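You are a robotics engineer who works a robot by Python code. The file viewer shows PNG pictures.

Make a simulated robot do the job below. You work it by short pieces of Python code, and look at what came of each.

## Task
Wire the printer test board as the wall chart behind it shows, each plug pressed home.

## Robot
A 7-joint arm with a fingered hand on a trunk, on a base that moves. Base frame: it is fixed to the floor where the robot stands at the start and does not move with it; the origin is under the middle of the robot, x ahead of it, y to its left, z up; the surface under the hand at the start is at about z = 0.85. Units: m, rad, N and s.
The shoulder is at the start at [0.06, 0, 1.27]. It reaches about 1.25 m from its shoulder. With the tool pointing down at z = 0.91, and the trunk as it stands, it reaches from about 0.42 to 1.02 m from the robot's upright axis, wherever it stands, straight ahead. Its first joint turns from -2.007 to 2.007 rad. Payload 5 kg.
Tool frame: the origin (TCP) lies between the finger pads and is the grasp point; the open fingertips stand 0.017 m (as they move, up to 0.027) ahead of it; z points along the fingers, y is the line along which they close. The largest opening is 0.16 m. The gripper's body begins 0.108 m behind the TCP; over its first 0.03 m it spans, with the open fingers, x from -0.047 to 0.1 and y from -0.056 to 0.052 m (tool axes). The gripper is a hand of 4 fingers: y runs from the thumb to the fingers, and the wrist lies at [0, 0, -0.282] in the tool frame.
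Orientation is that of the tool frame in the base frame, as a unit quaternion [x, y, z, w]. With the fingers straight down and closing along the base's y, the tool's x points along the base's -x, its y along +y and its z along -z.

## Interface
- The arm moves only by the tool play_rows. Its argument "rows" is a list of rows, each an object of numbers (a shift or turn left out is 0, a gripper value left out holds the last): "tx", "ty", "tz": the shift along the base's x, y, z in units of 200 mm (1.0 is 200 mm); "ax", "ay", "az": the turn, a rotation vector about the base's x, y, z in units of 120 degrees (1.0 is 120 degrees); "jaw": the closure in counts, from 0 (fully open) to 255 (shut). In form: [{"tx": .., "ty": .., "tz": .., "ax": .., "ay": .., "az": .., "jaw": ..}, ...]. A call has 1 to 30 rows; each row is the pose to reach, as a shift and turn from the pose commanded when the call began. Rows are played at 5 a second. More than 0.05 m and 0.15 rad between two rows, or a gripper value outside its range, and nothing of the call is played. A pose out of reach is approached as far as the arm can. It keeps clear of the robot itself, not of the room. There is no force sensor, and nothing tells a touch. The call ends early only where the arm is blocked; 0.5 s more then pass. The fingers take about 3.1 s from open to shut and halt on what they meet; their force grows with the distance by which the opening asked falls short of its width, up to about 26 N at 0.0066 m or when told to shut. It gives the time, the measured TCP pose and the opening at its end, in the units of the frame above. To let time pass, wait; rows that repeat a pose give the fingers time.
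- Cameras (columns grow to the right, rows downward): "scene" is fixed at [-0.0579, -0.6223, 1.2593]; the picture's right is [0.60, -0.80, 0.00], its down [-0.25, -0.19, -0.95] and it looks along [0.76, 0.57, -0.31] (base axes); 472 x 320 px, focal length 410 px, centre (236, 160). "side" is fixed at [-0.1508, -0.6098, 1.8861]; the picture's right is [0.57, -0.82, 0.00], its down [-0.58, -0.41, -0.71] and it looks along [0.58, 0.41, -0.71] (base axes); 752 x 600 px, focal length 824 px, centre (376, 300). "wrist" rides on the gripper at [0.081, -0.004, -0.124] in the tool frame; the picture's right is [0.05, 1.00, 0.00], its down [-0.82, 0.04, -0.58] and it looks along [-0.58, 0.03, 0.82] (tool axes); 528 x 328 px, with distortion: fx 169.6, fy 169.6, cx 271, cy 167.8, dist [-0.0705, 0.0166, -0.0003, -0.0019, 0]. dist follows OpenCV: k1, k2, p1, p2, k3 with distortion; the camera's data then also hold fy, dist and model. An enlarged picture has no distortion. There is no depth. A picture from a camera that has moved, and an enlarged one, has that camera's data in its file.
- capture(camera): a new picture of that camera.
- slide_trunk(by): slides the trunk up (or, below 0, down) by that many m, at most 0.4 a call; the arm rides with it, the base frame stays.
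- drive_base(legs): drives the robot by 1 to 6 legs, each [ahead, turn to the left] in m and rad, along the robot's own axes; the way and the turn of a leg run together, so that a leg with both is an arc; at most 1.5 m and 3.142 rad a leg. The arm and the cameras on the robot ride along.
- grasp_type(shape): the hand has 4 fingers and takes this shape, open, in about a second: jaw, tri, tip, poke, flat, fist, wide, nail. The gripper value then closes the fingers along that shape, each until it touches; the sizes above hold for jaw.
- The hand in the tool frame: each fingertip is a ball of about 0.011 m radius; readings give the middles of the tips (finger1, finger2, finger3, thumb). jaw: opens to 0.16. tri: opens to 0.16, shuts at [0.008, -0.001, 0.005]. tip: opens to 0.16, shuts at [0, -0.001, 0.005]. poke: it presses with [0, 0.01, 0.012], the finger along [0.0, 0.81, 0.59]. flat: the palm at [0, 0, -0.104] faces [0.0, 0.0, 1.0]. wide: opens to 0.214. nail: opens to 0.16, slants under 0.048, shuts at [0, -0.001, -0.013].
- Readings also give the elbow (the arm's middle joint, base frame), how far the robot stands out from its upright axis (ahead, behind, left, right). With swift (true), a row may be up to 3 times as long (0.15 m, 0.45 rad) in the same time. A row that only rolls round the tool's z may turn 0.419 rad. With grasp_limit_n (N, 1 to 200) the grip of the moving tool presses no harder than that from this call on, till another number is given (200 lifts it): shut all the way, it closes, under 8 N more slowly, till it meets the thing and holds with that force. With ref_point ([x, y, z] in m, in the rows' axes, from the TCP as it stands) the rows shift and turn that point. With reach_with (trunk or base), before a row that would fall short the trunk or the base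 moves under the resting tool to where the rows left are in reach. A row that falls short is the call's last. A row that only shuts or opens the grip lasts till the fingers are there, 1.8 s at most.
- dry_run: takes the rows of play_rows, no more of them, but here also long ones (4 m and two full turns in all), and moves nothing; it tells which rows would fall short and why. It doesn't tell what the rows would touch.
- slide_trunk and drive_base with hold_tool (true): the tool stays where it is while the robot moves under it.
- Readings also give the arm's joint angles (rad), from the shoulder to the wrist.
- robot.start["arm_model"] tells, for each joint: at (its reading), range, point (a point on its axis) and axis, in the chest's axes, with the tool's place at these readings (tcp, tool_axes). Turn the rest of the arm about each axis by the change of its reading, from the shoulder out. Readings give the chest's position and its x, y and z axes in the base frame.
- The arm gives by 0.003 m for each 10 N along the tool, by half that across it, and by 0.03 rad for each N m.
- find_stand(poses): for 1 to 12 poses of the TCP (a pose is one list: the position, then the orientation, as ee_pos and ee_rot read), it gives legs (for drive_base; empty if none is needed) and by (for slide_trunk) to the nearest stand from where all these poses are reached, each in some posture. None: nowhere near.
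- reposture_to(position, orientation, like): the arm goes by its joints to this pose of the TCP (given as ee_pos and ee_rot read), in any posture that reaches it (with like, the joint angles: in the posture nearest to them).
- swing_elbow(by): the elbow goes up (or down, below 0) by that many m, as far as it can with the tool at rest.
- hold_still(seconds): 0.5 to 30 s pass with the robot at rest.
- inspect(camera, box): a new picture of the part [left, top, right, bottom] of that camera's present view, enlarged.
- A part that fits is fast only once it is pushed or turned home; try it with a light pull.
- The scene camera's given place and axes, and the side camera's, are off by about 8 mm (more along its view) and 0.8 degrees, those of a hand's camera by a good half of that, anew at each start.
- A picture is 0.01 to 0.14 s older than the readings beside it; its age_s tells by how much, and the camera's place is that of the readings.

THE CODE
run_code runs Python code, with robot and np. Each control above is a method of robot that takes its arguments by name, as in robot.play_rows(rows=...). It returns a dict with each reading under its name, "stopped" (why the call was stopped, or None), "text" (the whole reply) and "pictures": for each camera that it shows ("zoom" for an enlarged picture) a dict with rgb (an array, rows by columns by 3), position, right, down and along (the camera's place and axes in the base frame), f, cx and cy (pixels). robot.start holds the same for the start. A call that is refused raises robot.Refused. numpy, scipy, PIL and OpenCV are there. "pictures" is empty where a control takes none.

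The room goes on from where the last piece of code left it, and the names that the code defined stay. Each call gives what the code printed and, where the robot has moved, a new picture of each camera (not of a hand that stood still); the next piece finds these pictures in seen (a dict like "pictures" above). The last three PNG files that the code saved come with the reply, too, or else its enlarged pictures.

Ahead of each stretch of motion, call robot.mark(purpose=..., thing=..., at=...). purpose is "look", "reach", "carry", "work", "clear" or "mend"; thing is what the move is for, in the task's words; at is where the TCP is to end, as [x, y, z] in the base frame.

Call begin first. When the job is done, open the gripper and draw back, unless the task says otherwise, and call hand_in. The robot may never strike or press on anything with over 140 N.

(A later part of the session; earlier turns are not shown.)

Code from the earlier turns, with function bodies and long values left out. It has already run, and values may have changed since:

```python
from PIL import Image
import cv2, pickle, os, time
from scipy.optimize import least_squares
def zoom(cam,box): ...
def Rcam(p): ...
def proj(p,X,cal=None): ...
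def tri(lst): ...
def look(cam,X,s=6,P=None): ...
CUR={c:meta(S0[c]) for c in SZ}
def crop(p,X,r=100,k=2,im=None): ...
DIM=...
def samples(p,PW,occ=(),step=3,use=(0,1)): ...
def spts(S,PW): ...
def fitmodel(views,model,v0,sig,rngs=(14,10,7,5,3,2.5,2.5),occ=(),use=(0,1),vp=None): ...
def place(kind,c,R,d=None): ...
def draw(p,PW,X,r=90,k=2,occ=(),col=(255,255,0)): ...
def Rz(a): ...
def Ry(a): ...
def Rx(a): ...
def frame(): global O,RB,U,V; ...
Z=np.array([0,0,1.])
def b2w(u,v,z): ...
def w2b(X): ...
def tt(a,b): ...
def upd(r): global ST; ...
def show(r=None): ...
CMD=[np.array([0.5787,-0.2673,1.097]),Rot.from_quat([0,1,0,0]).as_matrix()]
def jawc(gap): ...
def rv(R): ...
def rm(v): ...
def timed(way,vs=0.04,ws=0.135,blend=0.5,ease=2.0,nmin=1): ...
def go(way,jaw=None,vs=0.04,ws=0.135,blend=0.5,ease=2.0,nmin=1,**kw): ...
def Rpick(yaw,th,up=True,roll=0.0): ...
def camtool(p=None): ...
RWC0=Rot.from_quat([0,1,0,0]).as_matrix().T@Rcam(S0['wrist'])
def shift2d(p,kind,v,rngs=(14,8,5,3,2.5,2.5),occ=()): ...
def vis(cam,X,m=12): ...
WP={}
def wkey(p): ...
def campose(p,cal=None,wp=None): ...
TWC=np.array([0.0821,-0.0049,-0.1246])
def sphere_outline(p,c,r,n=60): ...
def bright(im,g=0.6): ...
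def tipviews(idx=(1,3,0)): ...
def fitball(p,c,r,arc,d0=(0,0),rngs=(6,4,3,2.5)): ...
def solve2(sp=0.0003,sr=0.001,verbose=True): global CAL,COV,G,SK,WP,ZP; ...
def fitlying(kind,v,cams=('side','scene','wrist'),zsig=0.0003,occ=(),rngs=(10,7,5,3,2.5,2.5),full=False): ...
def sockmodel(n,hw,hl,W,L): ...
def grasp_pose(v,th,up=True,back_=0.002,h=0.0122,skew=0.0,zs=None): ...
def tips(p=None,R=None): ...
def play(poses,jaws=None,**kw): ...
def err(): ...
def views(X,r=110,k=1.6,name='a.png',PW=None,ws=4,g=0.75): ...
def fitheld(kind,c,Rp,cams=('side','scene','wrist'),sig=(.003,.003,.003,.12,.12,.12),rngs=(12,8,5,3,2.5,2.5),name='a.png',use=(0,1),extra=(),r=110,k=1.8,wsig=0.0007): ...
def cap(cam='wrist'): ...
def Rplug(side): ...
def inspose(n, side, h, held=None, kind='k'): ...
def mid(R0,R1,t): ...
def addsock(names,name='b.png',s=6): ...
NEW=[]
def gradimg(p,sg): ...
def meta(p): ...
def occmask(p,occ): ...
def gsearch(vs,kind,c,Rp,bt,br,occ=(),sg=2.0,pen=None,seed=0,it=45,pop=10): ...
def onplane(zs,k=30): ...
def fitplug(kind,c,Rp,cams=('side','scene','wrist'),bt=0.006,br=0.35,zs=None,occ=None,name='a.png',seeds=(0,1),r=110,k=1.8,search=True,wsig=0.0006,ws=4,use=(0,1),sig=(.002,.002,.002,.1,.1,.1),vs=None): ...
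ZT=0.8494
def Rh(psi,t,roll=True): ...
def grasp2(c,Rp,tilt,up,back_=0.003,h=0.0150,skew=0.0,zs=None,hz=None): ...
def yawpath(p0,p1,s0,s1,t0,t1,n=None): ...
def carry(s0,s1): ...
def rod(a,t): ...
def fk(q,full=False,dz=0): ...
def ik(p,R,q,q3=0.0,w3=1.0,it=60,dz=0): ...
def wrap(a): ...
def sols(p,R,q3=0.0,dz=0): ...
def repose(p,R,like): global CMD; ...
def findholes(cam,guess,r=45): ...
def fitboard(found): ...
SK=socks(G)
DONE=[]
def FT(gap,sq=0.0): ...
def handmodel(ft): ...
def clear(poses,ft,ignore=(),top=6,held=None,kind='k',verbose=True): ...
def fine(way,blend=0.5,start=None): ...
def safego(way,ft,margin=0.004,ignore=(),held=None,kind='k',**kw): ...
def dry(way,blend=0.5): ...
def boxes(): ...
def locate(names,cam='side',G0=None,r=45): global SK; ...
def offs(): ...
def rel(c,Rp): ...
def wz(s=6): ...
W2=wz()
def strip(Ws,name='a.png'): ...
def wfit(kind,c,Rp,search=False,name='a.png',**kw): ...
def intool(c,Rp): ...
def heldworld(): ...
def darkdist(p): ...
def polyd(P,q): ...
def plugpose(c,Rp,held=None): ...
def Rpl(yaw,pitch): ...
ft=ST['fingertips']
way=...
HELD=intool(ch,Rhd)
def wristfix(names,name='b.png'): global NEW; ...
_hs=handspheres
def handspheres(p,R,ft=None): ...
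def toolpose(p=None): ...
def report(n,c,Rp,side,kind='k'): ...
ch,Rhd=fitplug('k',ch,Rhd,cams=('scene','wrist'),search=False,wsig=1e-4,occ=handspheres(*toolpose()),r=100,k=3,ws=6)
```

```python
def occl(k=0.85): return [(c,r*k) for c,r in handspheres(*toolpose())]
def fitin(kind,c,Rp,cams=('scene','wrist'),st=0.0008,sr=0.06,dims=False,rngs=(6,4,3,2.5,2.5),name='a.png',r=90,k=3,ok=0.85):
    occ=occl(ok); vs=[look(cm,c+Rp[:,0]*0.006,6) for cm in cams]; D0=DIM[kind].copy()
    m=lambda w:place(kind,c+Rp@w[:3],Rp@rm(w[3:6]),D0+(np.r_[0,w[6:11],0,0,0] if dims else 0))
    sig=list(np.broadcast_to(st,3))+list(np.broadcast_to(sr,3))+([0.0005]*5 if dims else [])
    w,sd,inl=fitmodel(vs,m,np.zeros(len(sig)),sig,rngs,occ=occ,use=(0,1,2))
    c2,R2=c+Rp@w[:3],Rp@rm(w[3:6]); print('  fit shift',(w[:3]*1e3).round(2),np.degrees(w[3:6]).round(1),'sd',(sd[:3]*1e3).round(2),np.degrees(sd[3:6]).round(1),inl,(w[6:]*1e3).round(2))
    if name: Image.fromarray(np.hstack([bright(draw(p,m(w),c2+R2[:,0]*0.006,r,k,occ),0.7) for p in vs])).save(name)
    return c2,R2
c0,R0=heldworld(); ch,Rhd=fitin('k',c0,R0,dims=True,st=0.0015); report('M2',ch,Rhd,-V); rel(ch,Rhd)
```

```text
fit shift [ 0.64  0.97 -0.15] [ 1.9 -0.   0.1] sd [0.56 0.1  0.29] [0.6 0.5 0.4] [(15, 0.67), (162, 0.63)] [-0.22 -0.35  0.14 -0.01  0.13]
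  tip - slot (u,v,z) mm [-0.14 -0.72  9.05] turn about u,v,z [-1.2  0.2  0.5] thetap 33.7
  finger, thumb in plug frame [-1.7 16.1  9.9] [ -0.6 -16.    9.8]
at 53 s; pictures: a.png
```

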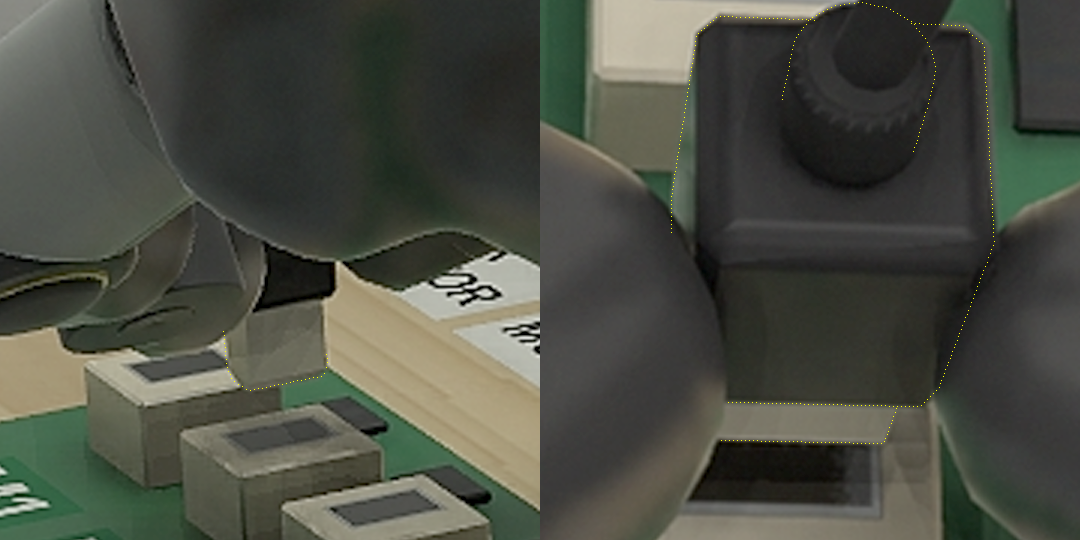

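```python
DIM['k']=np.array([20,14.6,13.4,12.2,11.8,8.2,2,.2,1.3])*1e-3
HELD=intool(ch,Rhd)
def aimcmd(n,side,depth,c,Rp,kind='k'):
    # command that brings the measured plug (c,Rp) upright with its tip 'depth' inside the slot
    Rd=Rplug(side); cd=SK[n]+Z*(0.010+DIM[kind][3]-depth); D=Rd@Rp.T
    return cd+D@(CMD[0]-c),D@CMD[1]
A1=aimcmd('M2',-V,-0.003,ch,Rhd); A2=aimcmd('M2',-V,0.004,ch,Rhd)
robot.mark(purpose='work',thing='black lead plug into M2',at=A2[0].tolist())
play(timed([tuple(CMD),A1],0.004,ease=1)+timed([A1,A2],0.003,ease=1)); show()
L=wristfix(['M3','M4','S1','XM','YM'],None); err()
ch,Rhd=fitin('k',*heldworld(),st=0.001); report('M2',ch,Rhd,-V); rel(ch,Rhd)
```

```text
t 55.1 stop None pos [0.5843, 0.1459, 0.9105] rot [0.716, 0.514, 0.406, -0.242] gap 0.011
 tips [[0.03, 0.1084, -0.0028], [0.0005, 0.0131, 0.006], [-0.0301, 0.1095, -0.004], [0.0004, -0.0189, 0.004]]
 q [1.114, 1.475, 1.009, 2.281, 0.824, -0.113, -1.194] elbow [0.3138, -0.4308, 1.2919]
M3 d=0.167 seen-model (u,v) mm [0.29 1.03]
M4 d=0.163 seen-model (u,v) mm [0.32 0.76]
S1 d=0.167 seen-model (u,v) mm [0.18 2.7 ]
XM d=0.283 seen-model (u,v) mm [0.99 1.9 ]
YM d=0.249 seen-model (u,v) mm [0.95 1.52]
  wrist fix [-0.17  0.78  0.39] [-0.08 -0.02 -0.02] res mm [-0.04  0.05 -0.08 -0.06  0.11  0.38  0.02 -0.01 -0.01  0.01]
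 cam-derived - cmd (mm, board axes) [-0.05 -1.29  0.61] deg [-0.1  -0.4  -0.04]  ee-cmd [ 0.16 -0.5   1.74] [ 0.06 -0.33 -0.08]
  fit shift [-0.82 -0.25  0.52] [-0.3  1.7 -0.3] sd [0.45 0.09 0.24] [0.6 0.3 0.3] [(5, 0.4), (160, 0.62)] []
  tip - slot (u,v,z) mm [ 0.12 -0.06 -1.38] turn about u,v,z [ 1.6 -0.1  0.2] thetap 35.3
  finger, thumb in plug frame [-1.2 16.3  9.5] [  0.  -15.8   9.2]
at 55 s; pictures: scene, wrist, side, a.png
```

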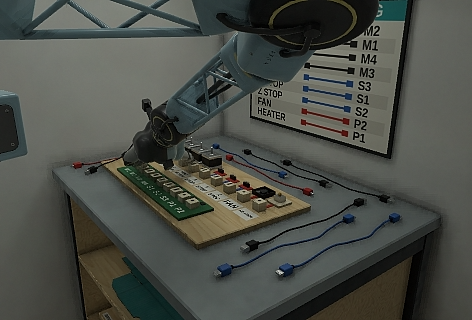

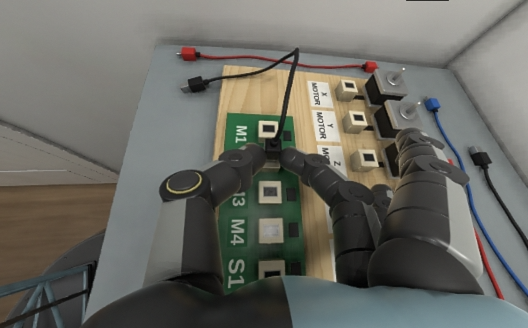

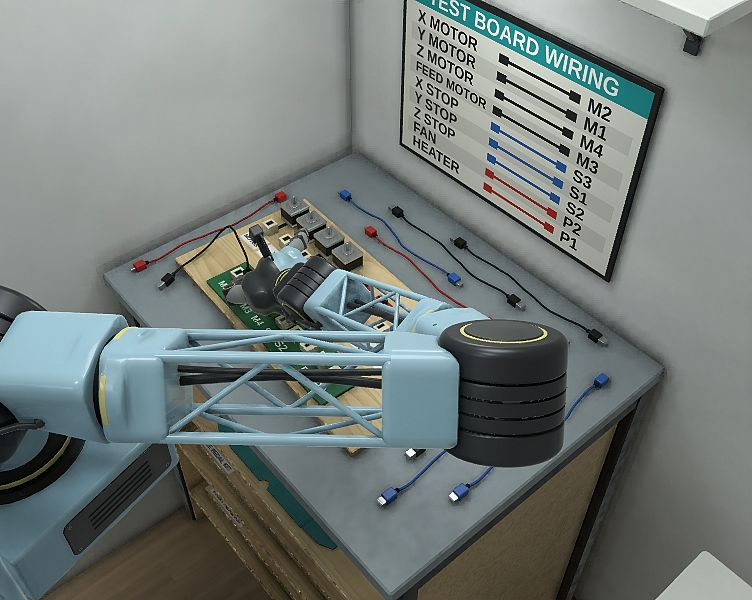

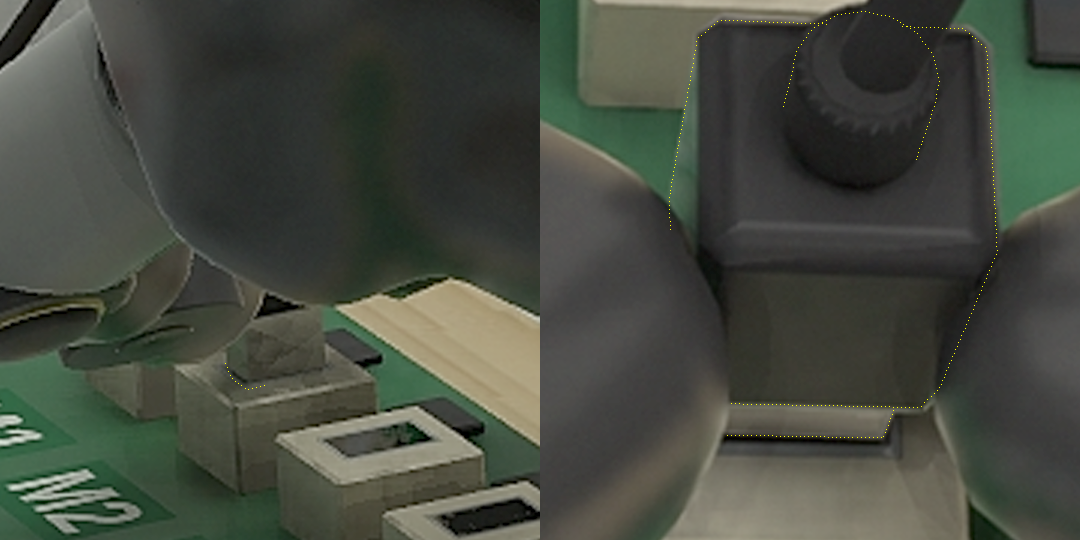

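```python
def pivot(pose,centre,axis,deg,dz):
    D=rm(axis*np.radians(deg)); return centre+D@(pose[0]-centre)+Z*dz,D@pose[1]
def pinchpt(pose=None):
    p,R=pose or CMD; f=np.array(ST['fingertips']); return p+R@((f[1]*12.2+f[3]*10.3)/22.5)
cen=pinchpt()+V*0.0015
ps=[pivot(CMD,cen,-U,a,dz) for a,dz in((3,-0.0006),(8,-0.0016),(13,-0.003),(18,-0.0045),(21,-0.0055),(22,-0.006))]
print([round(float(np.degrees(np.arccos(-R[2,2]))),1) for p,R in ps]); clear(ps,ST['fingertips'])
robot.mark(purpose='work',thing='black lead plug into M2',at=ps[-1][0].tolist())
play(ps); show()
L=wristfix(['M3','M4','S1','XM','YM'],None); err()
c0=ch-Z*0.006; ch,Rhd=fitin('k',c0,Rplug(-V),st=0.0015,cams=('side','scene','wrist'),k=2.3); report('M2',ch,Rhd,-V); rel(ch,Rhd)
```

```text
[53.3, 48.4, 43.4, 38.4, 35.5, 34.5]
  clearance mm: idle/sockFM -2.1@0, thumb/sockM2 3.1@5, fingernail/sockM2 5.1@5, finger/sockM2 6.3@5, thumbnail/sockM2 7.6@5, thumb/sockM3 10.1@5 of 6
t 56.8 stop None pos [0.5853, 0.1454, 0.9071] rot [0.771, 0.562, 0.263, -0.139] gap 0.0111
 tips [[0.0297, 0.1, 0.0022], [0.0005, 0.0131, 0.006], [-0.0301, 0.1014, 0.0021], [0.0004, -0.0189, 0.004]]
 q [0.852, 1.183, 0.976, 2.297, 1.051, -0.316, -1.096] elbow [0.397, -0.3311, 1.435]
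M3 d=0.172 seen-model (u,v) mm [0.43 1.38]
M4 d=0.180 seen-model (u,v) mm [0.38 1.33]
S1 d=0.194 seen-model (u,v) mm [0.39 1.29]
XM d=0.252 seen-model (u,v) mm [0.41 1.42]
YM d=0.229 seen-model (u,v) mm [0.41 1.41]
  wrist fix [-0.47  1.32  0.09] [-0.01  0.03  0.01] res mm [-0.04  0.04  0.01 -0.    0.01 -0.02  0.01 -0.01  0.    0.01]
 cam-derived - cmd (mm, board axes) [ 0.68 -1.76  0.95] deg [ 0.06  0.06 -0.14]  ee-cmd [ 1.27 -2.07  2.26] [ 0.17  0.07 -0.16]
  fit shift [-1.49 -0.23 -0.1 ] [-1.6  2.5  0.2] sd [0.26 0.06 0.09] [0.8 0.6 0.4] [(51, 0.43), (132, 0.48)] []
  tip - slot (u,v,z) mm [-0.09  0.39 -5.88] turn about u,v,z [ 2.5 -0.2  1.6] thetap 57.9
  finger, thumb in plug frame [-0.7 17.  10.2] [  0.3 -15.1   9.4]
at 57 s; pictures: scene, wrist, side, a.png
```

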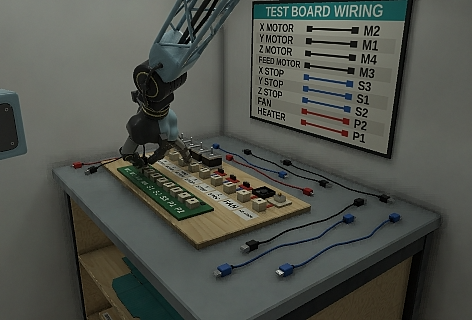

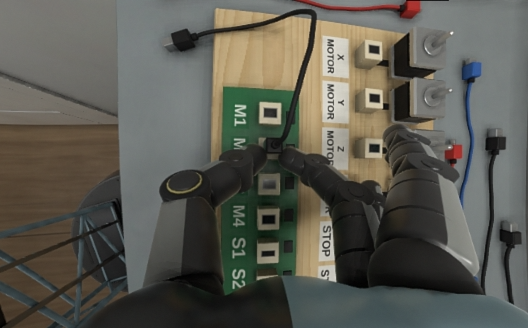

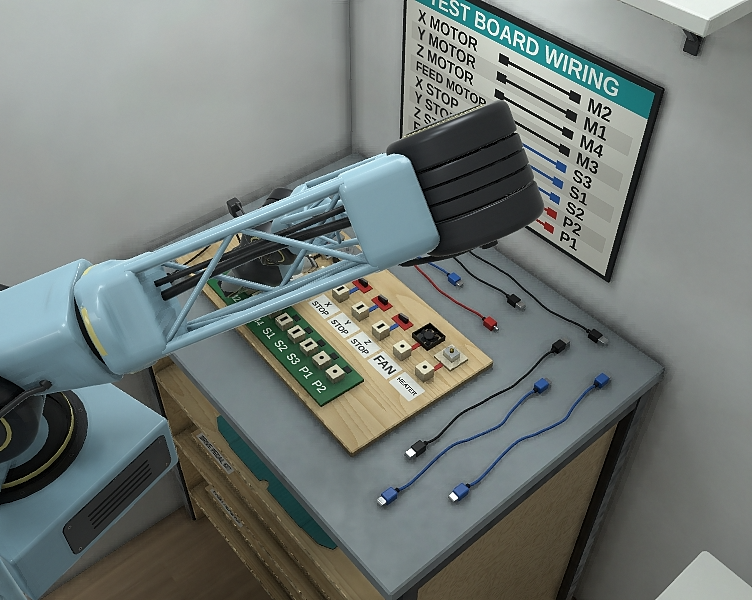

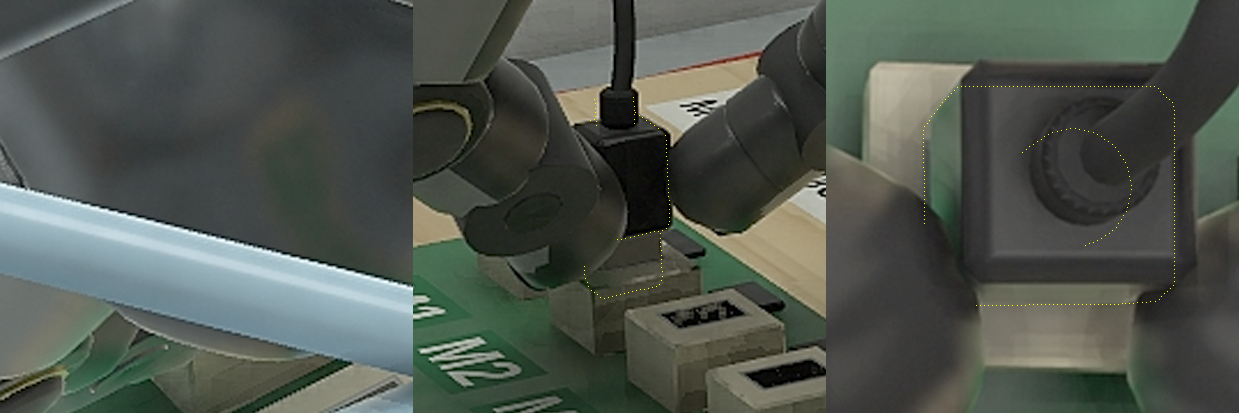

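```python
p0,R0=CMD
ps=[(p0-Z*d,R0) for d in(0.001,0.003,0.0055,0.008,0.0095,0.010)]
play(ps,255,grasp_limit_n=10); show()
L=wristfix(['M3','M4','S1','XM','YM'],None); err()
def seat(n,name='a.png',kind='k',cams=('side','scene','wrist'),r=70,k=3):
    PW=place(kind,SK[n]+Z*0.010,Rplug(-V)); PW=[PW[0],PW[0],PW[2]]; T=[]
    for c in cams:
        if not vis(c,SK[n],2): continue
        p=look(c,SK[n]+Z*0.008); q=crop(p,SK[n]+Z*0.008,r,k); im=bright(q['rgb'],0.65); S=samples(q,[PW[0]],step=6,use=(0,))
        for u in proj(q,spts(S,[PW[0]])): cv2.circle(im,(int(u[0]),int(u[1])),0,(255,255,0),-1)
        T.append(im)
    Image.fromarray(np.hstack(T)).save(name)
seat('M2')
```

```text
t 58.1 stop None pos [0.5849, 0.1455, 0.9023] rot [0.768, 0.567, 0.268, -0.13] gap 0.0113
 tips [[0.031, 0.0955, 0.0043], [-0.0005, 0.0114, 0.0048], [-0.0298, 0.1003, 0.0013], [-0.0002, -0.0194, 0.004]]
 q [0.866, 1.215, 0.99, 2.306, 0.993, -0.36, -1.08] elbow [0.3963, -0.3377, 1.4229]
M3 d=0.167 seen-model (u,v) mm [0.4  0.36]
M4 d=0.175 seen-model (u,v) mm [0.39 0.38]
S1 d=0.189 seen-model (u,v) mm [0.42 0.4 ]
XM d=0.252 seen-model (u,v) mm [0.18 0.37]
YM d=0.228 seen-model (u,v) mm [0.22 0.39]
  wrist fix [-0.34  0.3  -0.15] [-0.01 -0.    0.05] res mm [-0.03  0.01  0.01  0.    0.01 -0.01  0.    0.01  0.   -0.01]
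 cam-derived - cmd (mm, board axes) [-0.31 -2.43  6.43] deg [-0.15 -1.36  0.17]  ee-cmd [ 0.86 -2.09  7.46] [-0.02 -1.24  0.12]
at 58 s; pictures: scene, wrist, side, a.png
```

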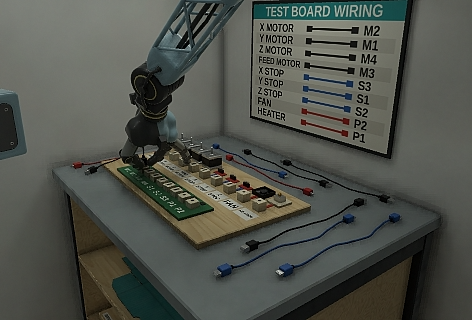

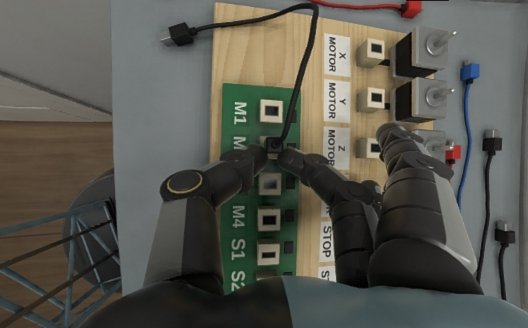

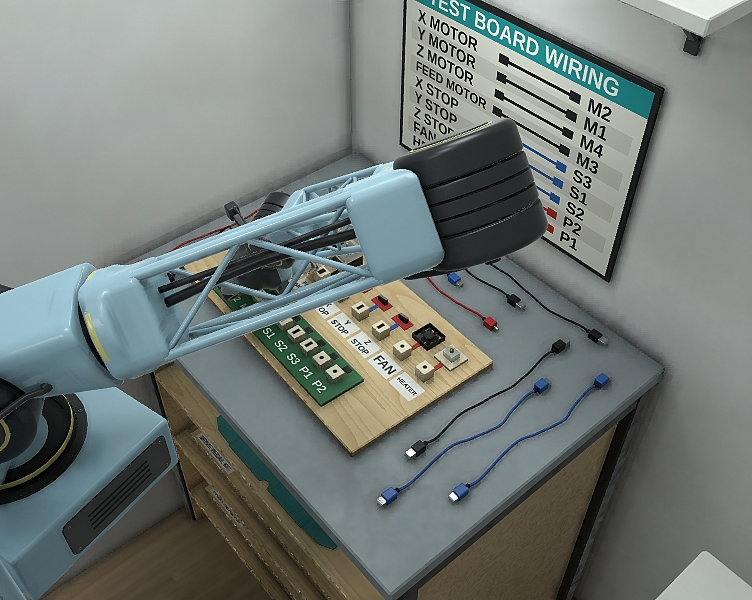

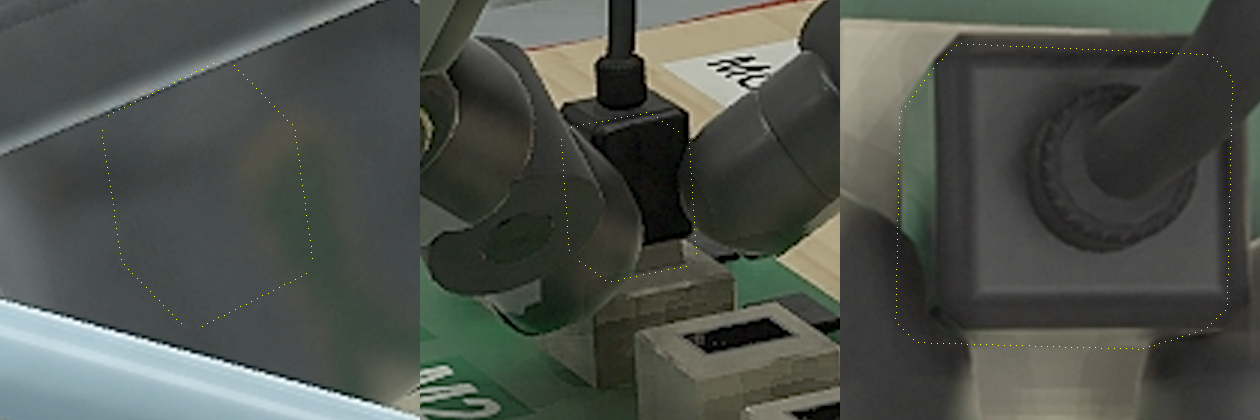

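```python
clear([toolpose()],ST['fingertips'],top=8); print([w2b(t) for t in tips()]); print([w2b(t) for t in tips(*CMD)])
tp=tips(); T=[bright(crop(look('scene',tp[2],4),tp[2],110,2.5)['rgb'],0.6),bright(crop(look('scene',tp[3],6),tp[3],110,2.5)['rgb'],0.6)]
Image.fromarray(np.hstack(T)).save('a.png')
Image.fromarray(cv2.resize(bright(zoom('wrist',[200,90,470,260])['rgb'],0.7),None,fx=2,fy=2)).save('b.png')
```

```text
clearance mm: idle/sockFM -1.8@0, thumb/sockM2 -0.7@0, fingernail/sockM2 2.8@0, finger/sockM2 2.9@0, thumb/sockM3 5.3@0, finger/sockM3 7.9@0, thumbnail/sockM2 8.0@0, thumbnail/pcb 8.7@0 of 1
[array([0.0968, 0.119 , 0.9252]), array([0.0144, 0.0954, 0.8983]), array([0.1035, 0.0667, 0.8943]), array([-0.0163,  0.0961,  0.8958])]
[array([0.0977, 0.1211, 0.9166]), array([0.0147, 0.0978, 0.8915]), array([0.1035, 0.0689, 0.8854]), array([-0.0161,  0.0986,  0.8898])]
at 58 s; pictures: a.png, b.png
```

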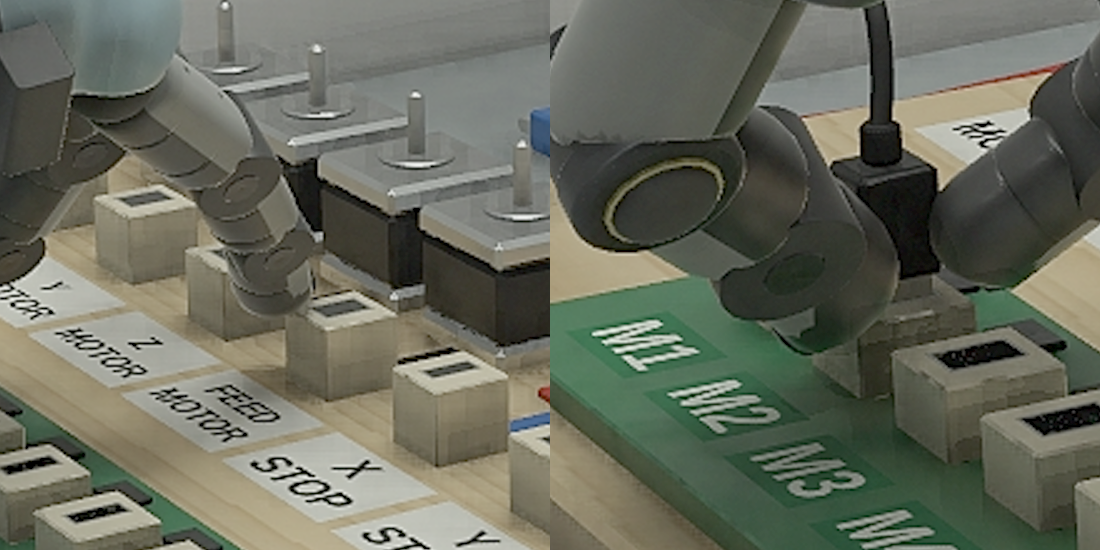

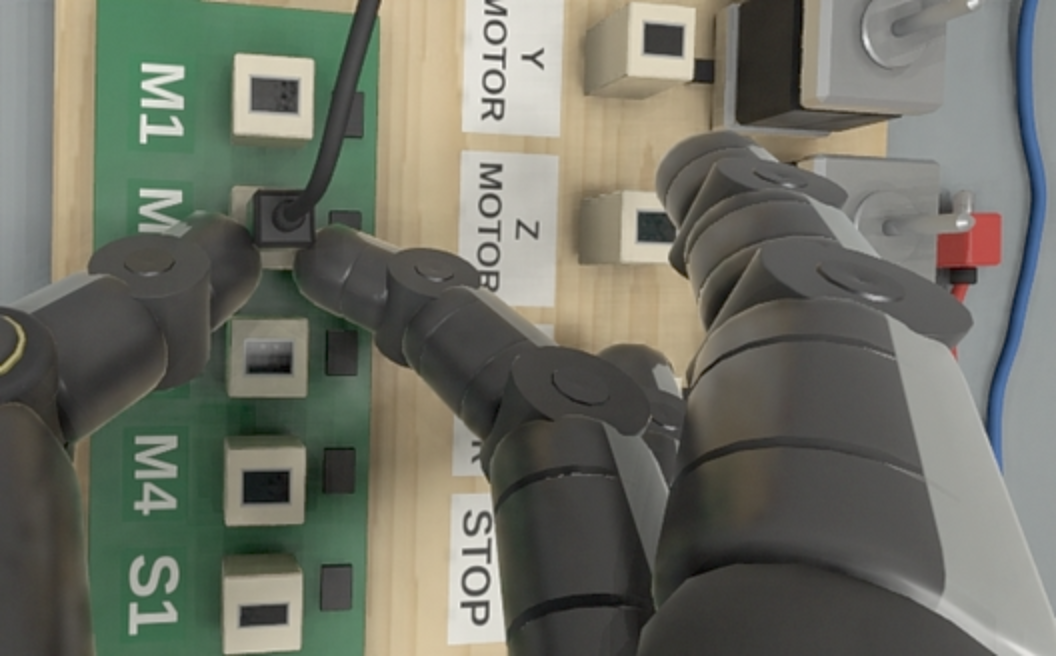

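```python
def gripose(n,psi,tilt,dz,skew=0.0,dv=0.0,pin=(0,-0.0015,0.004)):
    # pinch axis through the standing plug, dz above its seated centre; skew raises the finger side
    R=Rh(psi,tilt); yh=R[:,1].copy(); yh[2]=0; yh/=np.linalg.norm(yh); R=rm(np.cross(yh,Z)*np.radians(skew))@R
    return SK[n]+Z*(0.010+dz)+V*dv-R@np.array(pin),R
eo=np.array([0.0003*0,0,0])+V*-0.001+Z*-0.0005
g1=gripose('M2',90,15,0.004+0.003,4); g1=(g1[0]-eo,g1[1]); gp=(g1[0]-Z*0.008,g1[1])
clear([g1],FT(0.023)); clear([g1,gp],FT(0.009,1.0))
u1=(CMD[0]+Z*0.006,CMD[1])
ps=[u1,(u1[0]+Z*0.001,u1[1])]+timed([(u1[0]+Z*0.001,u1[1]),g1],0.006,0.1,ease=1)
clear(ps[1:],FT(0.023))
play(ps,jawc(0.023)); show(); L=wristfix(['M3','M4','S1','XM','YM'],None); err(); print([w2b(t) for t in tips()]); seat('M2')
```

```text
clearance mm: thumb/sockM2 6.4@0, finger/sockM2 11.8@0, thumbnail/pcb 13.9@0, fingernail/sockM2 14.1@0, thumbnail/sockM2 14.4@0, fingernail/icM2 15.9@0 of 1
  clearance mm: thumb/sockM2 -3.5@1, finger/sockM2 0.6@1, fingernail/sockM2 5.2@1, thumbnail/sockM2 6.4@1, thumbnail/pcb 6.4@1, fingernail/icM2 7.0@1 of 2
  clearance mm: thumb/sockM2 2.3@0, finger/sockM2 9.0@0, thumb/sockM3 9.4@0, thumbnail/pcb 9.8@0, idle/sockFM 10.0@0, fingernail/icM2 10.7@0 of 6
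t 60.0 stop None pos [0.5855, 0.1595, 0.9082] rot [0.797, 0.586, 0.142, -0.029] gap 0.024
 tips [[0.0298, 0.1246, -0.0151], [-0.0006, 0.0218, 0.0054], [-0.0297, 0.1229, -0.0131], [0.0002, -0.0238, 0.0046]]
 q [0.559, 0.991, 0.892, 2.255, 1.377, -0.497, -1.14] elbow [0.4465, -0.2006, 1.5214]
M3 d=0.184 seen-model (u,v) mm [ 1.14 -1.26]
M4 d=0.202 seen-model (u,v) mm [ 1.13 -1.56]
S1 d=0.225 seen-model (u,v) mm [ 1.17 -1.89]
XM d=0.228 seen-model (u,v) mm [ 1.86 -0.16]
YM d=0.216 seen-model (u,v) mm [ 1.91 -0.49]
  wrist fix [-0.75 -0.68  0.7 ] [ 0.11 -0.1  -0.  ] res mm [-0.02 -0.01  0.02 -0.01 -0.01 -0.   -0.03 -0.02  0.04  0.04]
 cam-derived - cmd (mm, board axes) [-0.17 -2.3   0.39] deg [ 0.18  0.02 -0.1 ]  ee-cmd [-0.87 -0.37  1.11] [ 0.19 -0.2  -0.21]
[array([0.1224, 0.1285, 0.9442]), array([0.0231, 0.106 , 0.9047]), array([0.1219, 0.0716, 0.9266]), array([-0.0223,  0.1072,  0.9004])]
at 60 s; pictures: scene, wrist, side, a.png
```

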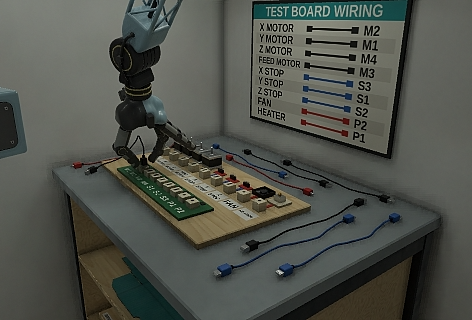

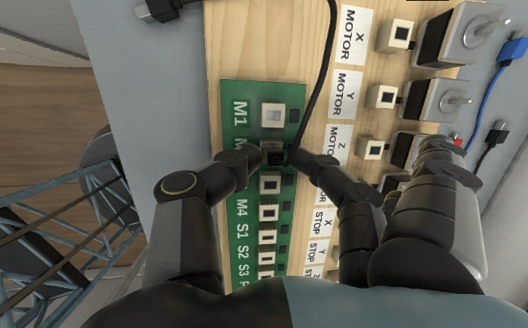

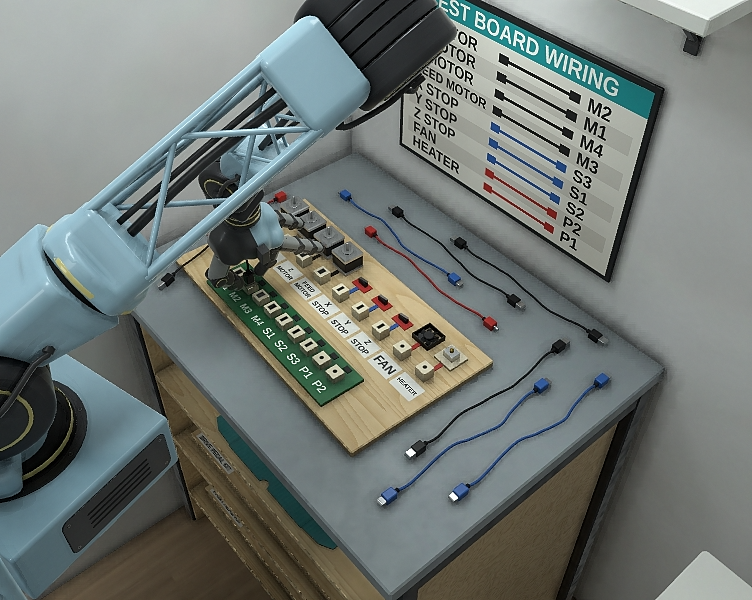

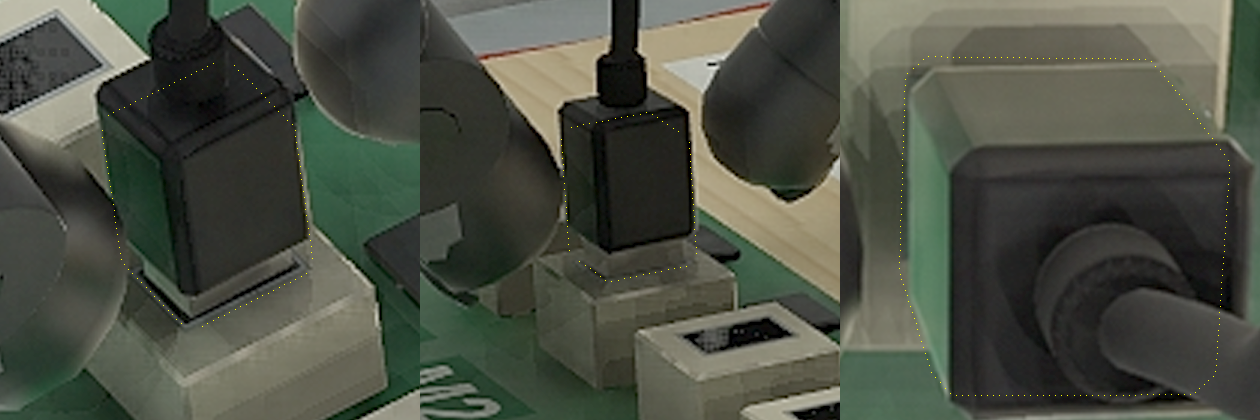

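```python
p0=CMD[0]+V*0.001-Z*0.0005; R0=CMD[1]
play([(p0,R0)]*2,[jawc(0.016),255],grasp_limit_n=20); show(); err()
ps=[(p0-Z*d,R0) for d in(0.002,0.005,0.0075,0.009)]
play(ps); show(); L=wristfix(['M3','M4','S1','XM','YM'],None); err(); print([w2b(t) for t in tips()]); seat('M2'); clear([toolpose()],ST['fingertips'])
```

```text
t 61.4 stop None pos [0.586, 0.1597, 0.9063] rot [0.797, 0.587, 0.141, -0.031] gap 0.0124
 tips [[0.0306, 0.1125, -0.0051], [0.0004, 0.0135, 0.0052], [-0.0302, 0.1104, -0.005], [-0.0006, -0.0178, 0.003]]
 q [0.555, 0.997, 0.892, 2.251, 1.374, -0.499, -1.136] elbow [0.4483, -0.2, 1.5208]
 cam-derived - cmd (mm, board axes) [ 0.8  -1.74 -1.17] deg [ 0.11  0.02 -0.04]  ee-cmd [-0.46 -1.03 -0.29] [ 0.22  0.04 -0.09]
t 62.5 stop None pos [0.5859, 0.1607, 0.9015] rot [0.796, 0.587, 0.142, -0.03] gap 0.0131
 tips [[0.0302, 0.0991, 0.0031], [0.0004, 0.0135, 0.0052], [-0.0302, 0.1017, 0.0019], [-0.0006, -0.0178, 0.003]]
 q [0.55, 1.009, 0.885, 2.25, 1.347, -0.501, -1.117] elbow [0.4512, -0.1987, 1.5172]
M3 d=0.177 seen-model (u,v) mm [1.78 0.25]
M4 d=0.197 seen-model (u,v) mm [1.8  0.39]
S1 d=0.220 seen-model (u,v) mm [1.85 0.37]
XM d=0.221 seen-model (u,v) mm [1.45 0.07]
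YM d=0.210 seen-model (u,v) mm [1.49 0.17]
  wrist fix [-1.36  0.27 -0.62] [ 0.02 -0.13  0.02] res mm [-0.02 -0.01  0.    0.04 -0.01 -0.03 -0.02 -0.01  0.04  0.01]
 cam-derived - cmd (mm, board axes) [-0.53 -1.53  3.07] deg [ 0.21 -0.07 -0.03]  ee-cmd [-0.85 -0.1   3.91] [ 0.25 -0.14 -0.04]
[array([0.0987, 0.1358, 0.9173]), array([0.0145, 0.1088, 0.8974]), array([0.1022, 0.0772, 0.903 ]), array([-0.0168,  0.1077,  0.8955])]
  clearance mm: thumb/sockM2 -0.7@0, finger/sockM2 2.0@0, fingernail/sockM2 3.2@0, thumbnail/sockM2 8.3@0, thumbnail/pcb 8.7@0, fingernail/icM2 9.4@0 of 1
at 62 s; pictures: scene, wrist, side, a.png
```

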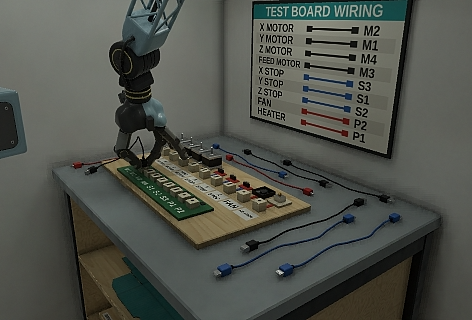

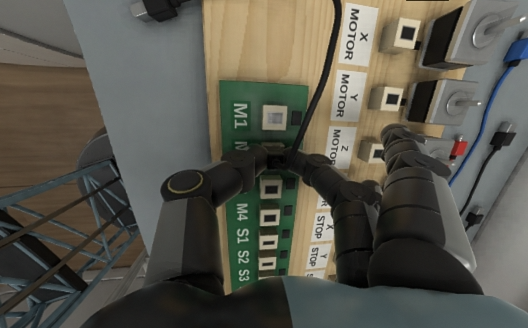

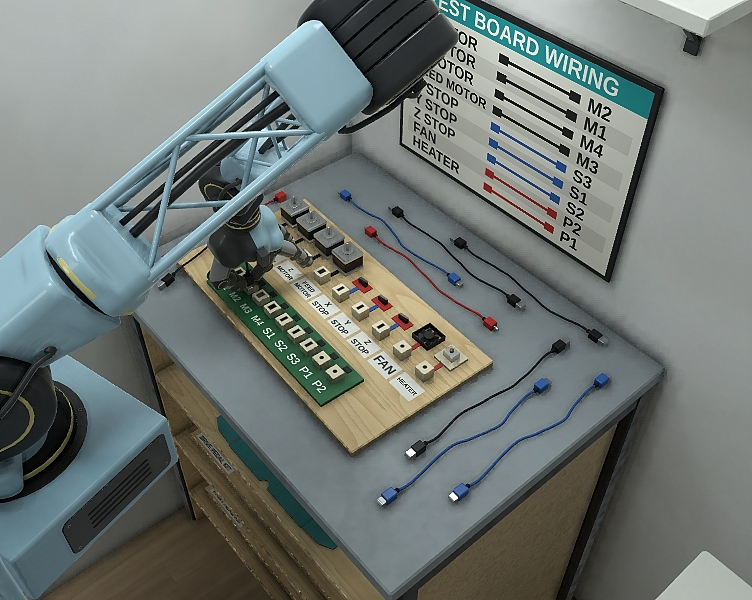

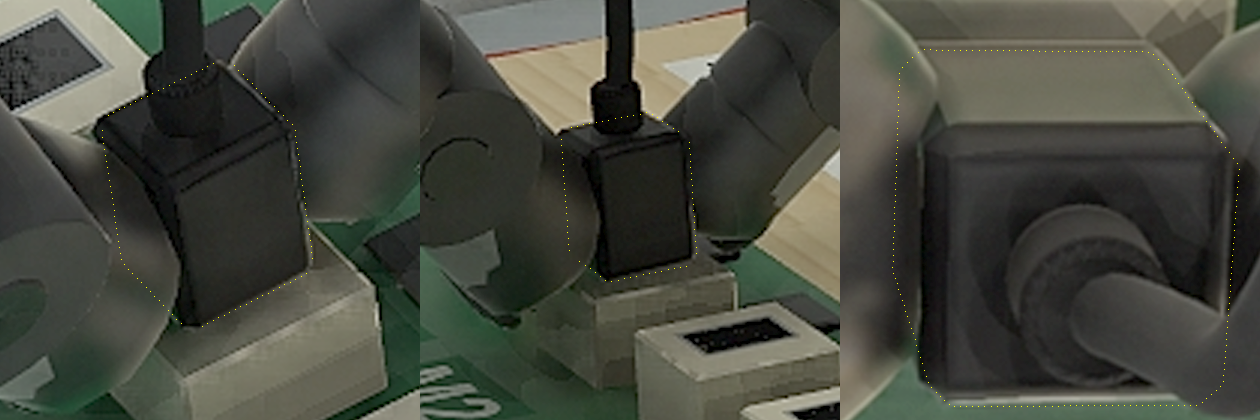

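```python
p1=CMD[0]; ps=[(p1+Z*d,R0) for d in(0.002,0.003,0.0045,0.006)]
play(ps,255,grasp_limit_n=2); show(); L=wristfix(['M3','M4','S1','XM','YM'],None); err(); print([w2b(t) for t in tips()]); seat('M2')
```

```text
t 63.8 stop None pos [0.5879, 0.1613, 0.9048] rot [0.797, 0.587, 0.14, -0.03] gap 0.0131
 tips [[0.0295, 0.1084, -0.0024], [0.0, 0.0153, 0.0055], [-0.03, 0.1095, -0.0025], [-0.0002, -0.0204, 0.0029]]
 q [0.553, 1.005, 0.892, 2.25, 1.365, -0.506, -1.133] elbow [0.4467, -0.1991, 1.5125]
M3 d=0.179 seen-model (u,v) mm [-0.23  1.08]
M4 d=0.198 seen-model (u,v) mm [-0.33  1.32]
S1 d=0.222 seen-model (u,v) mm [-0.35  1.58]
XM d=0.222 seen-model (u,v) mm [-0.93 -0.06]
YM d=0.211 seen-model (u,v) mm [-0.99  0.32]
  wrist fix [-0.05  0.78 -0.74] [-0.02  0.09 -0.04] res mm [-0.03  0.01  0.03 -0.    0.    0.    0.02 -0.   -0.02  0.  ]
 cam-derived - cmd (mm, board axes) [ 0.18 -1.42 -0.79] deg [ 0.03 -0.14 -0.04]  ee-cmd [0.88 1.07 1.21] [ 0.06  0.01 -0.1 ]
[array([0.108 , 0.1338, 0.9256]), array([0.0171, 0.1085, 0.8993]), array([0.1102, 0.0762, 0.9105]), array([-0.0187,  0.1082,  0.8975])]
at 64 s; pictures: scene, wrist, side, a.png
```

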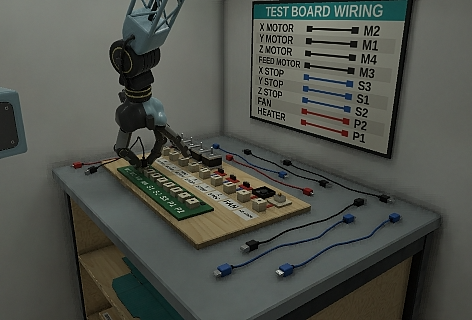

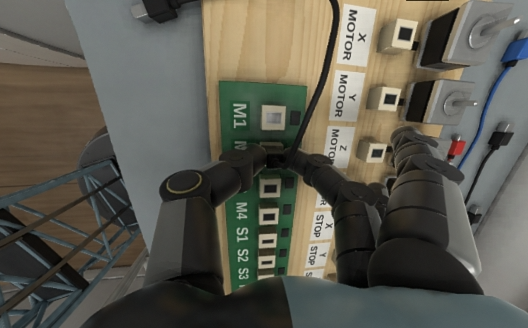

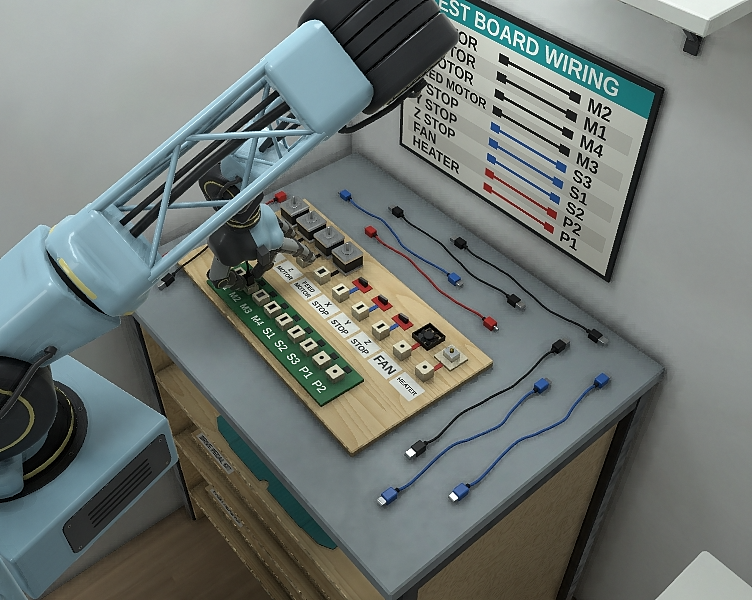

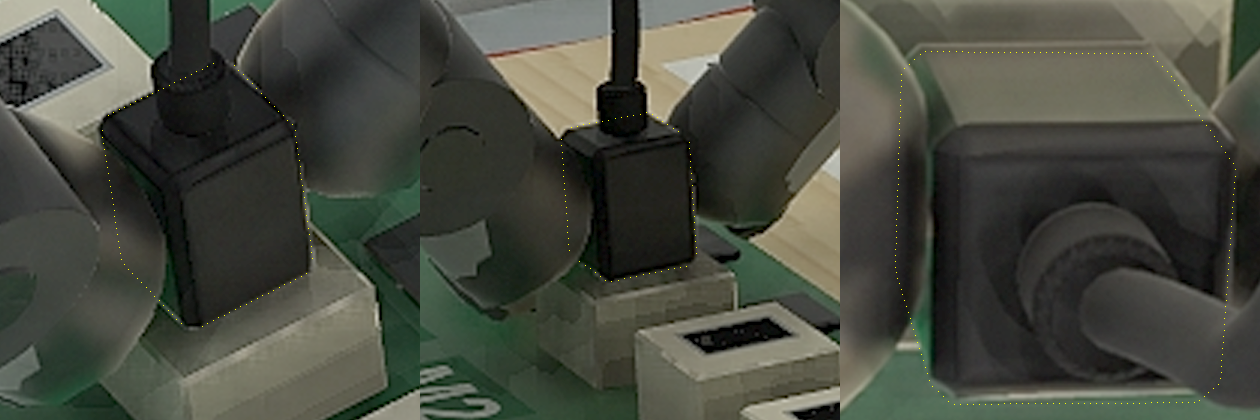

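```python
DONE.append('M2')
Ps=dict(CUR['side'],cam='side'); Pc=dict(CUR['scene'],cam='scene')
Xb,e=tri([(Ps,(167,279)),(Pc,(92,170))]); print(w2b(Xb),e)
res=[]
for roll in(0,90):
    print('start roll',roll); res.append(fitplug('k',Xb,Rpl(195,12)@Rx(np.radians(roll)),cams=('side','scene'),br=(0.7,0.3,0.4),bt=0.006,zs=ZT,seeds=(0,),name='ab'[roll//90]+'.png',k=2.5,r=100))
Image.fromarray(zoom('side',[130,170,320,320])['rgb']).save('c.png')
```

```text
[-0.0975  0.2353  0.857 ] [0.00017306062707693413, 0.0001730606270768571]
start roll 0
scores [np.float64(0.522)]
uvz [-0.098   0.2302  0.8586] yaw(board),pitch,roll [-167.2   10.5  -16.4] low 0.8489 wcam [0. 0. 0.] sd [0.22 0.27 0.25] [1.8 1.6 1.1] [(96, 0.66), (61, 0.64)] 7s
start roll 90
scores [np.float64(0.588)]
uvz [-0.0979  0.2305  0.8584] yaw(board),pitch,roll [-164.4    8.1   88.5] low 0.8496 wcam [0. 0. 0.] sd [0.2  0.27 0.23] [2.1 1.1 1.1] [(100, 0.68), (62, 0.79)] 7s
at 64 s; pictures: a.png, b.png, c.png
```

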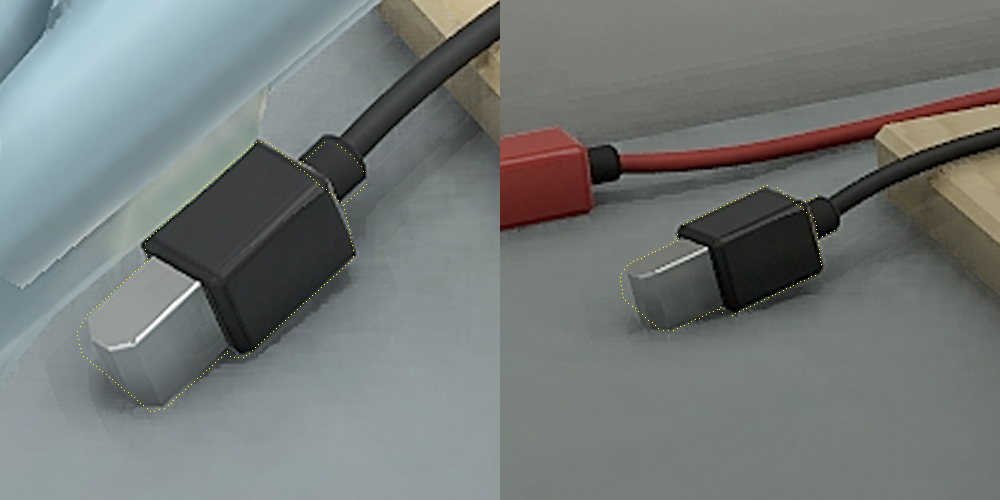

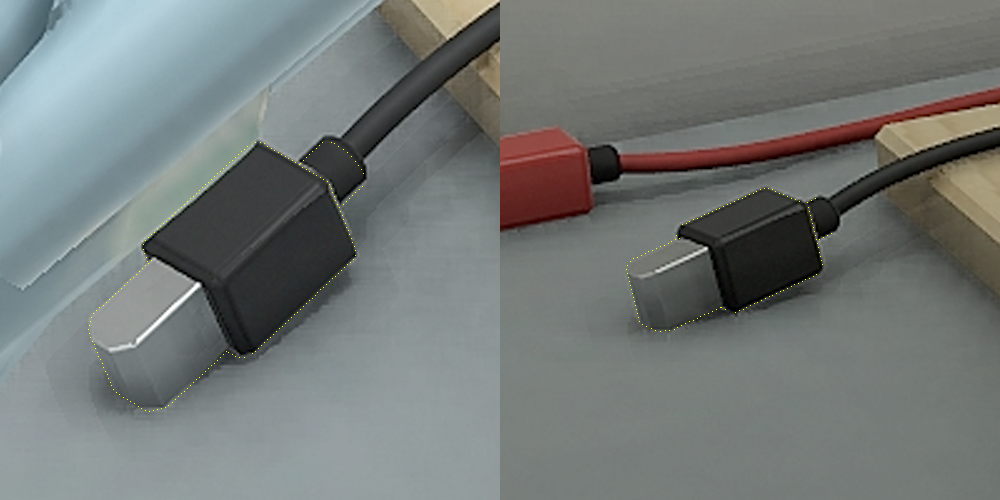

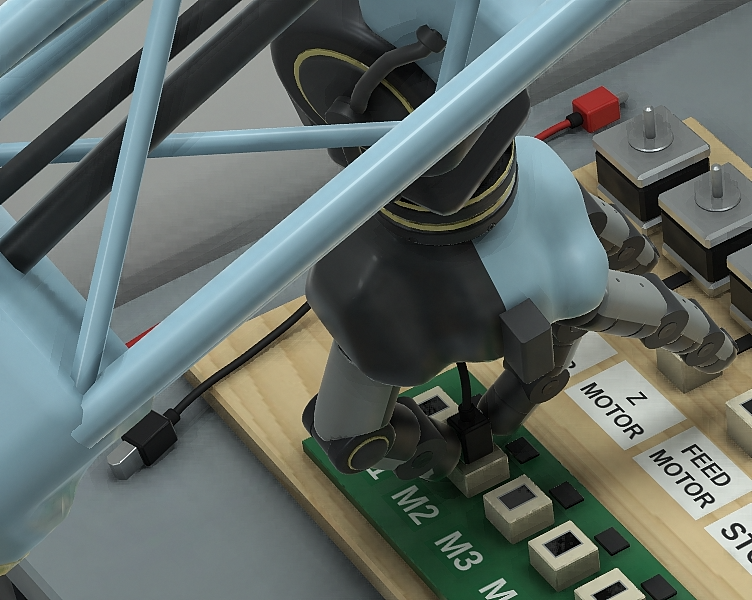

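```python
cb,Rb=res[1]
def predheld(c,Rp,g): return g[1].T@(c-g[0]),g[1].T@Rp
def bestside(Rp):
    # return Rp relabelled by half turns so that its upper face/edge is up
    return Rp if (Rp[2,2]+Rp[2,1])>0 else Rp@Rx(np.pi)
for tilt,skew in((14,0),(18,-3),(22,-6),(26,-10)):
    g=grasp2(cb,Rb,tilt,False,0.003,h=0.0155,skew=skew); clear([g],FT(0.028),top=4); H=predheld(cb,Rb,g)
    for side in(V,-V):
        P=inspose('XM',side,0.0122-0.003,H)
        if (P[1][:,2]@U)>0: print('   side',side@V,'phi %.0f'%np.degrees(np.arccos(-P[1][2,2])),end=''); clear([P],FT(0.010,0.6),top=4)
for t in(10,20,30):
    g=gripose('XM',0,t,0.003,3); print(t,end=''); clear([g],FT(0.009,1.0),top=4); clear([g],FT(0.024,0.),top=4)
```

```text
ball centres above plug axis 6.1 mm, yaw 196
  clearance mm: idle/pcb -0.2@0, thumbnail/table -0.0@0, fingernail/table 1.2@0, thumb/table 3.0@0 of 1
   side 1.0 phi 68  clearance mm: idle/board 9.5@0, idle/sockZM 10.5@0, thumb/sockXM 10.9@0, fingernail/sockXM 12.1@0 of 1
ball centres above plug axis 6.1 mm, yaw 193
  clearance mm: idle/pcb -2.7@0, thumbnail/table -0.2@0, fingernail/table 1.0@0, thumb/table 3.0@0 of 1
   side 1.0 phi 64  clearance mm: idle/board 5.7@0, fingernail/sockXM 10.6@0, finger/sockXM 11.4@0, thumb/sockXM 11.7@0 of 1
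ball centres above plug axis 6.1 mm, yaw 190
  clearance mm: idle/pcb -5.2@0, thumbnail/table -0.4@0, idle/board 0.9@0, fingernail/table 1.0@0 of 1
   side 1.0 phi 60  clearance mm: idle/board 2.1@0, fingernail/sockXM 9.0@0, finger/sockXM 10.6@0, idleDIP/board 11.9@0 of 1
ball centres above plug axis 6.1 mm, yaw 186
  clearance mm: idle/pcb -7.8@0, idle/board -1.7@0, thumbnail/table -0.5@0, fingernail/table 1.0@0 of 1
   side 1.0 phi 56  clearance mm: idle/board -3.1@0, fingernail/sockXM 7.3@0, idleDIP/board 9.0@0, finger/sockXM 9.5@0 of 1
10  clearance mm: thumb/sockXM -0.0@0, idle/motorZM 2.9@0, finger/sockXM 3.5@0, fingernail/sockXM 5.1@0 of 1
  clearance mm: thumb/sockXM 3.6@0, finger/sockXM 8.3@0, fingernail/sockXM 13.6@0, finger/sockYM 14.5@0 of 1
20  clearance mm: thumb/sockXM 0.0@0, finger/sockXM 3.5@0, fingernail/sockXM 5.1@0, thumbnail/sockXM 6.7@0 of 1
  clearance mm: thumb/sockXM 3.6@0, finger/sockXM 8.3@0, fingernail/sockXM 13.7@0, finger/sockYM 14.3@0 of 1
30  clearance mm: thumb/sockXM 0.1@0, finger/sockXM 3.6@0, fingernail/sockXM 5.1@0, thumbnail/sockXM 6.7@0 of 1
  clearance mm: thumb/sockXM 3.7@0, finger/sockXM 8.4@0, fingernail/sockXM 13.7@0, finger/sockYM 14.0@0 of 1
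at 64 s; pictures: none, as the robot has not moved
```

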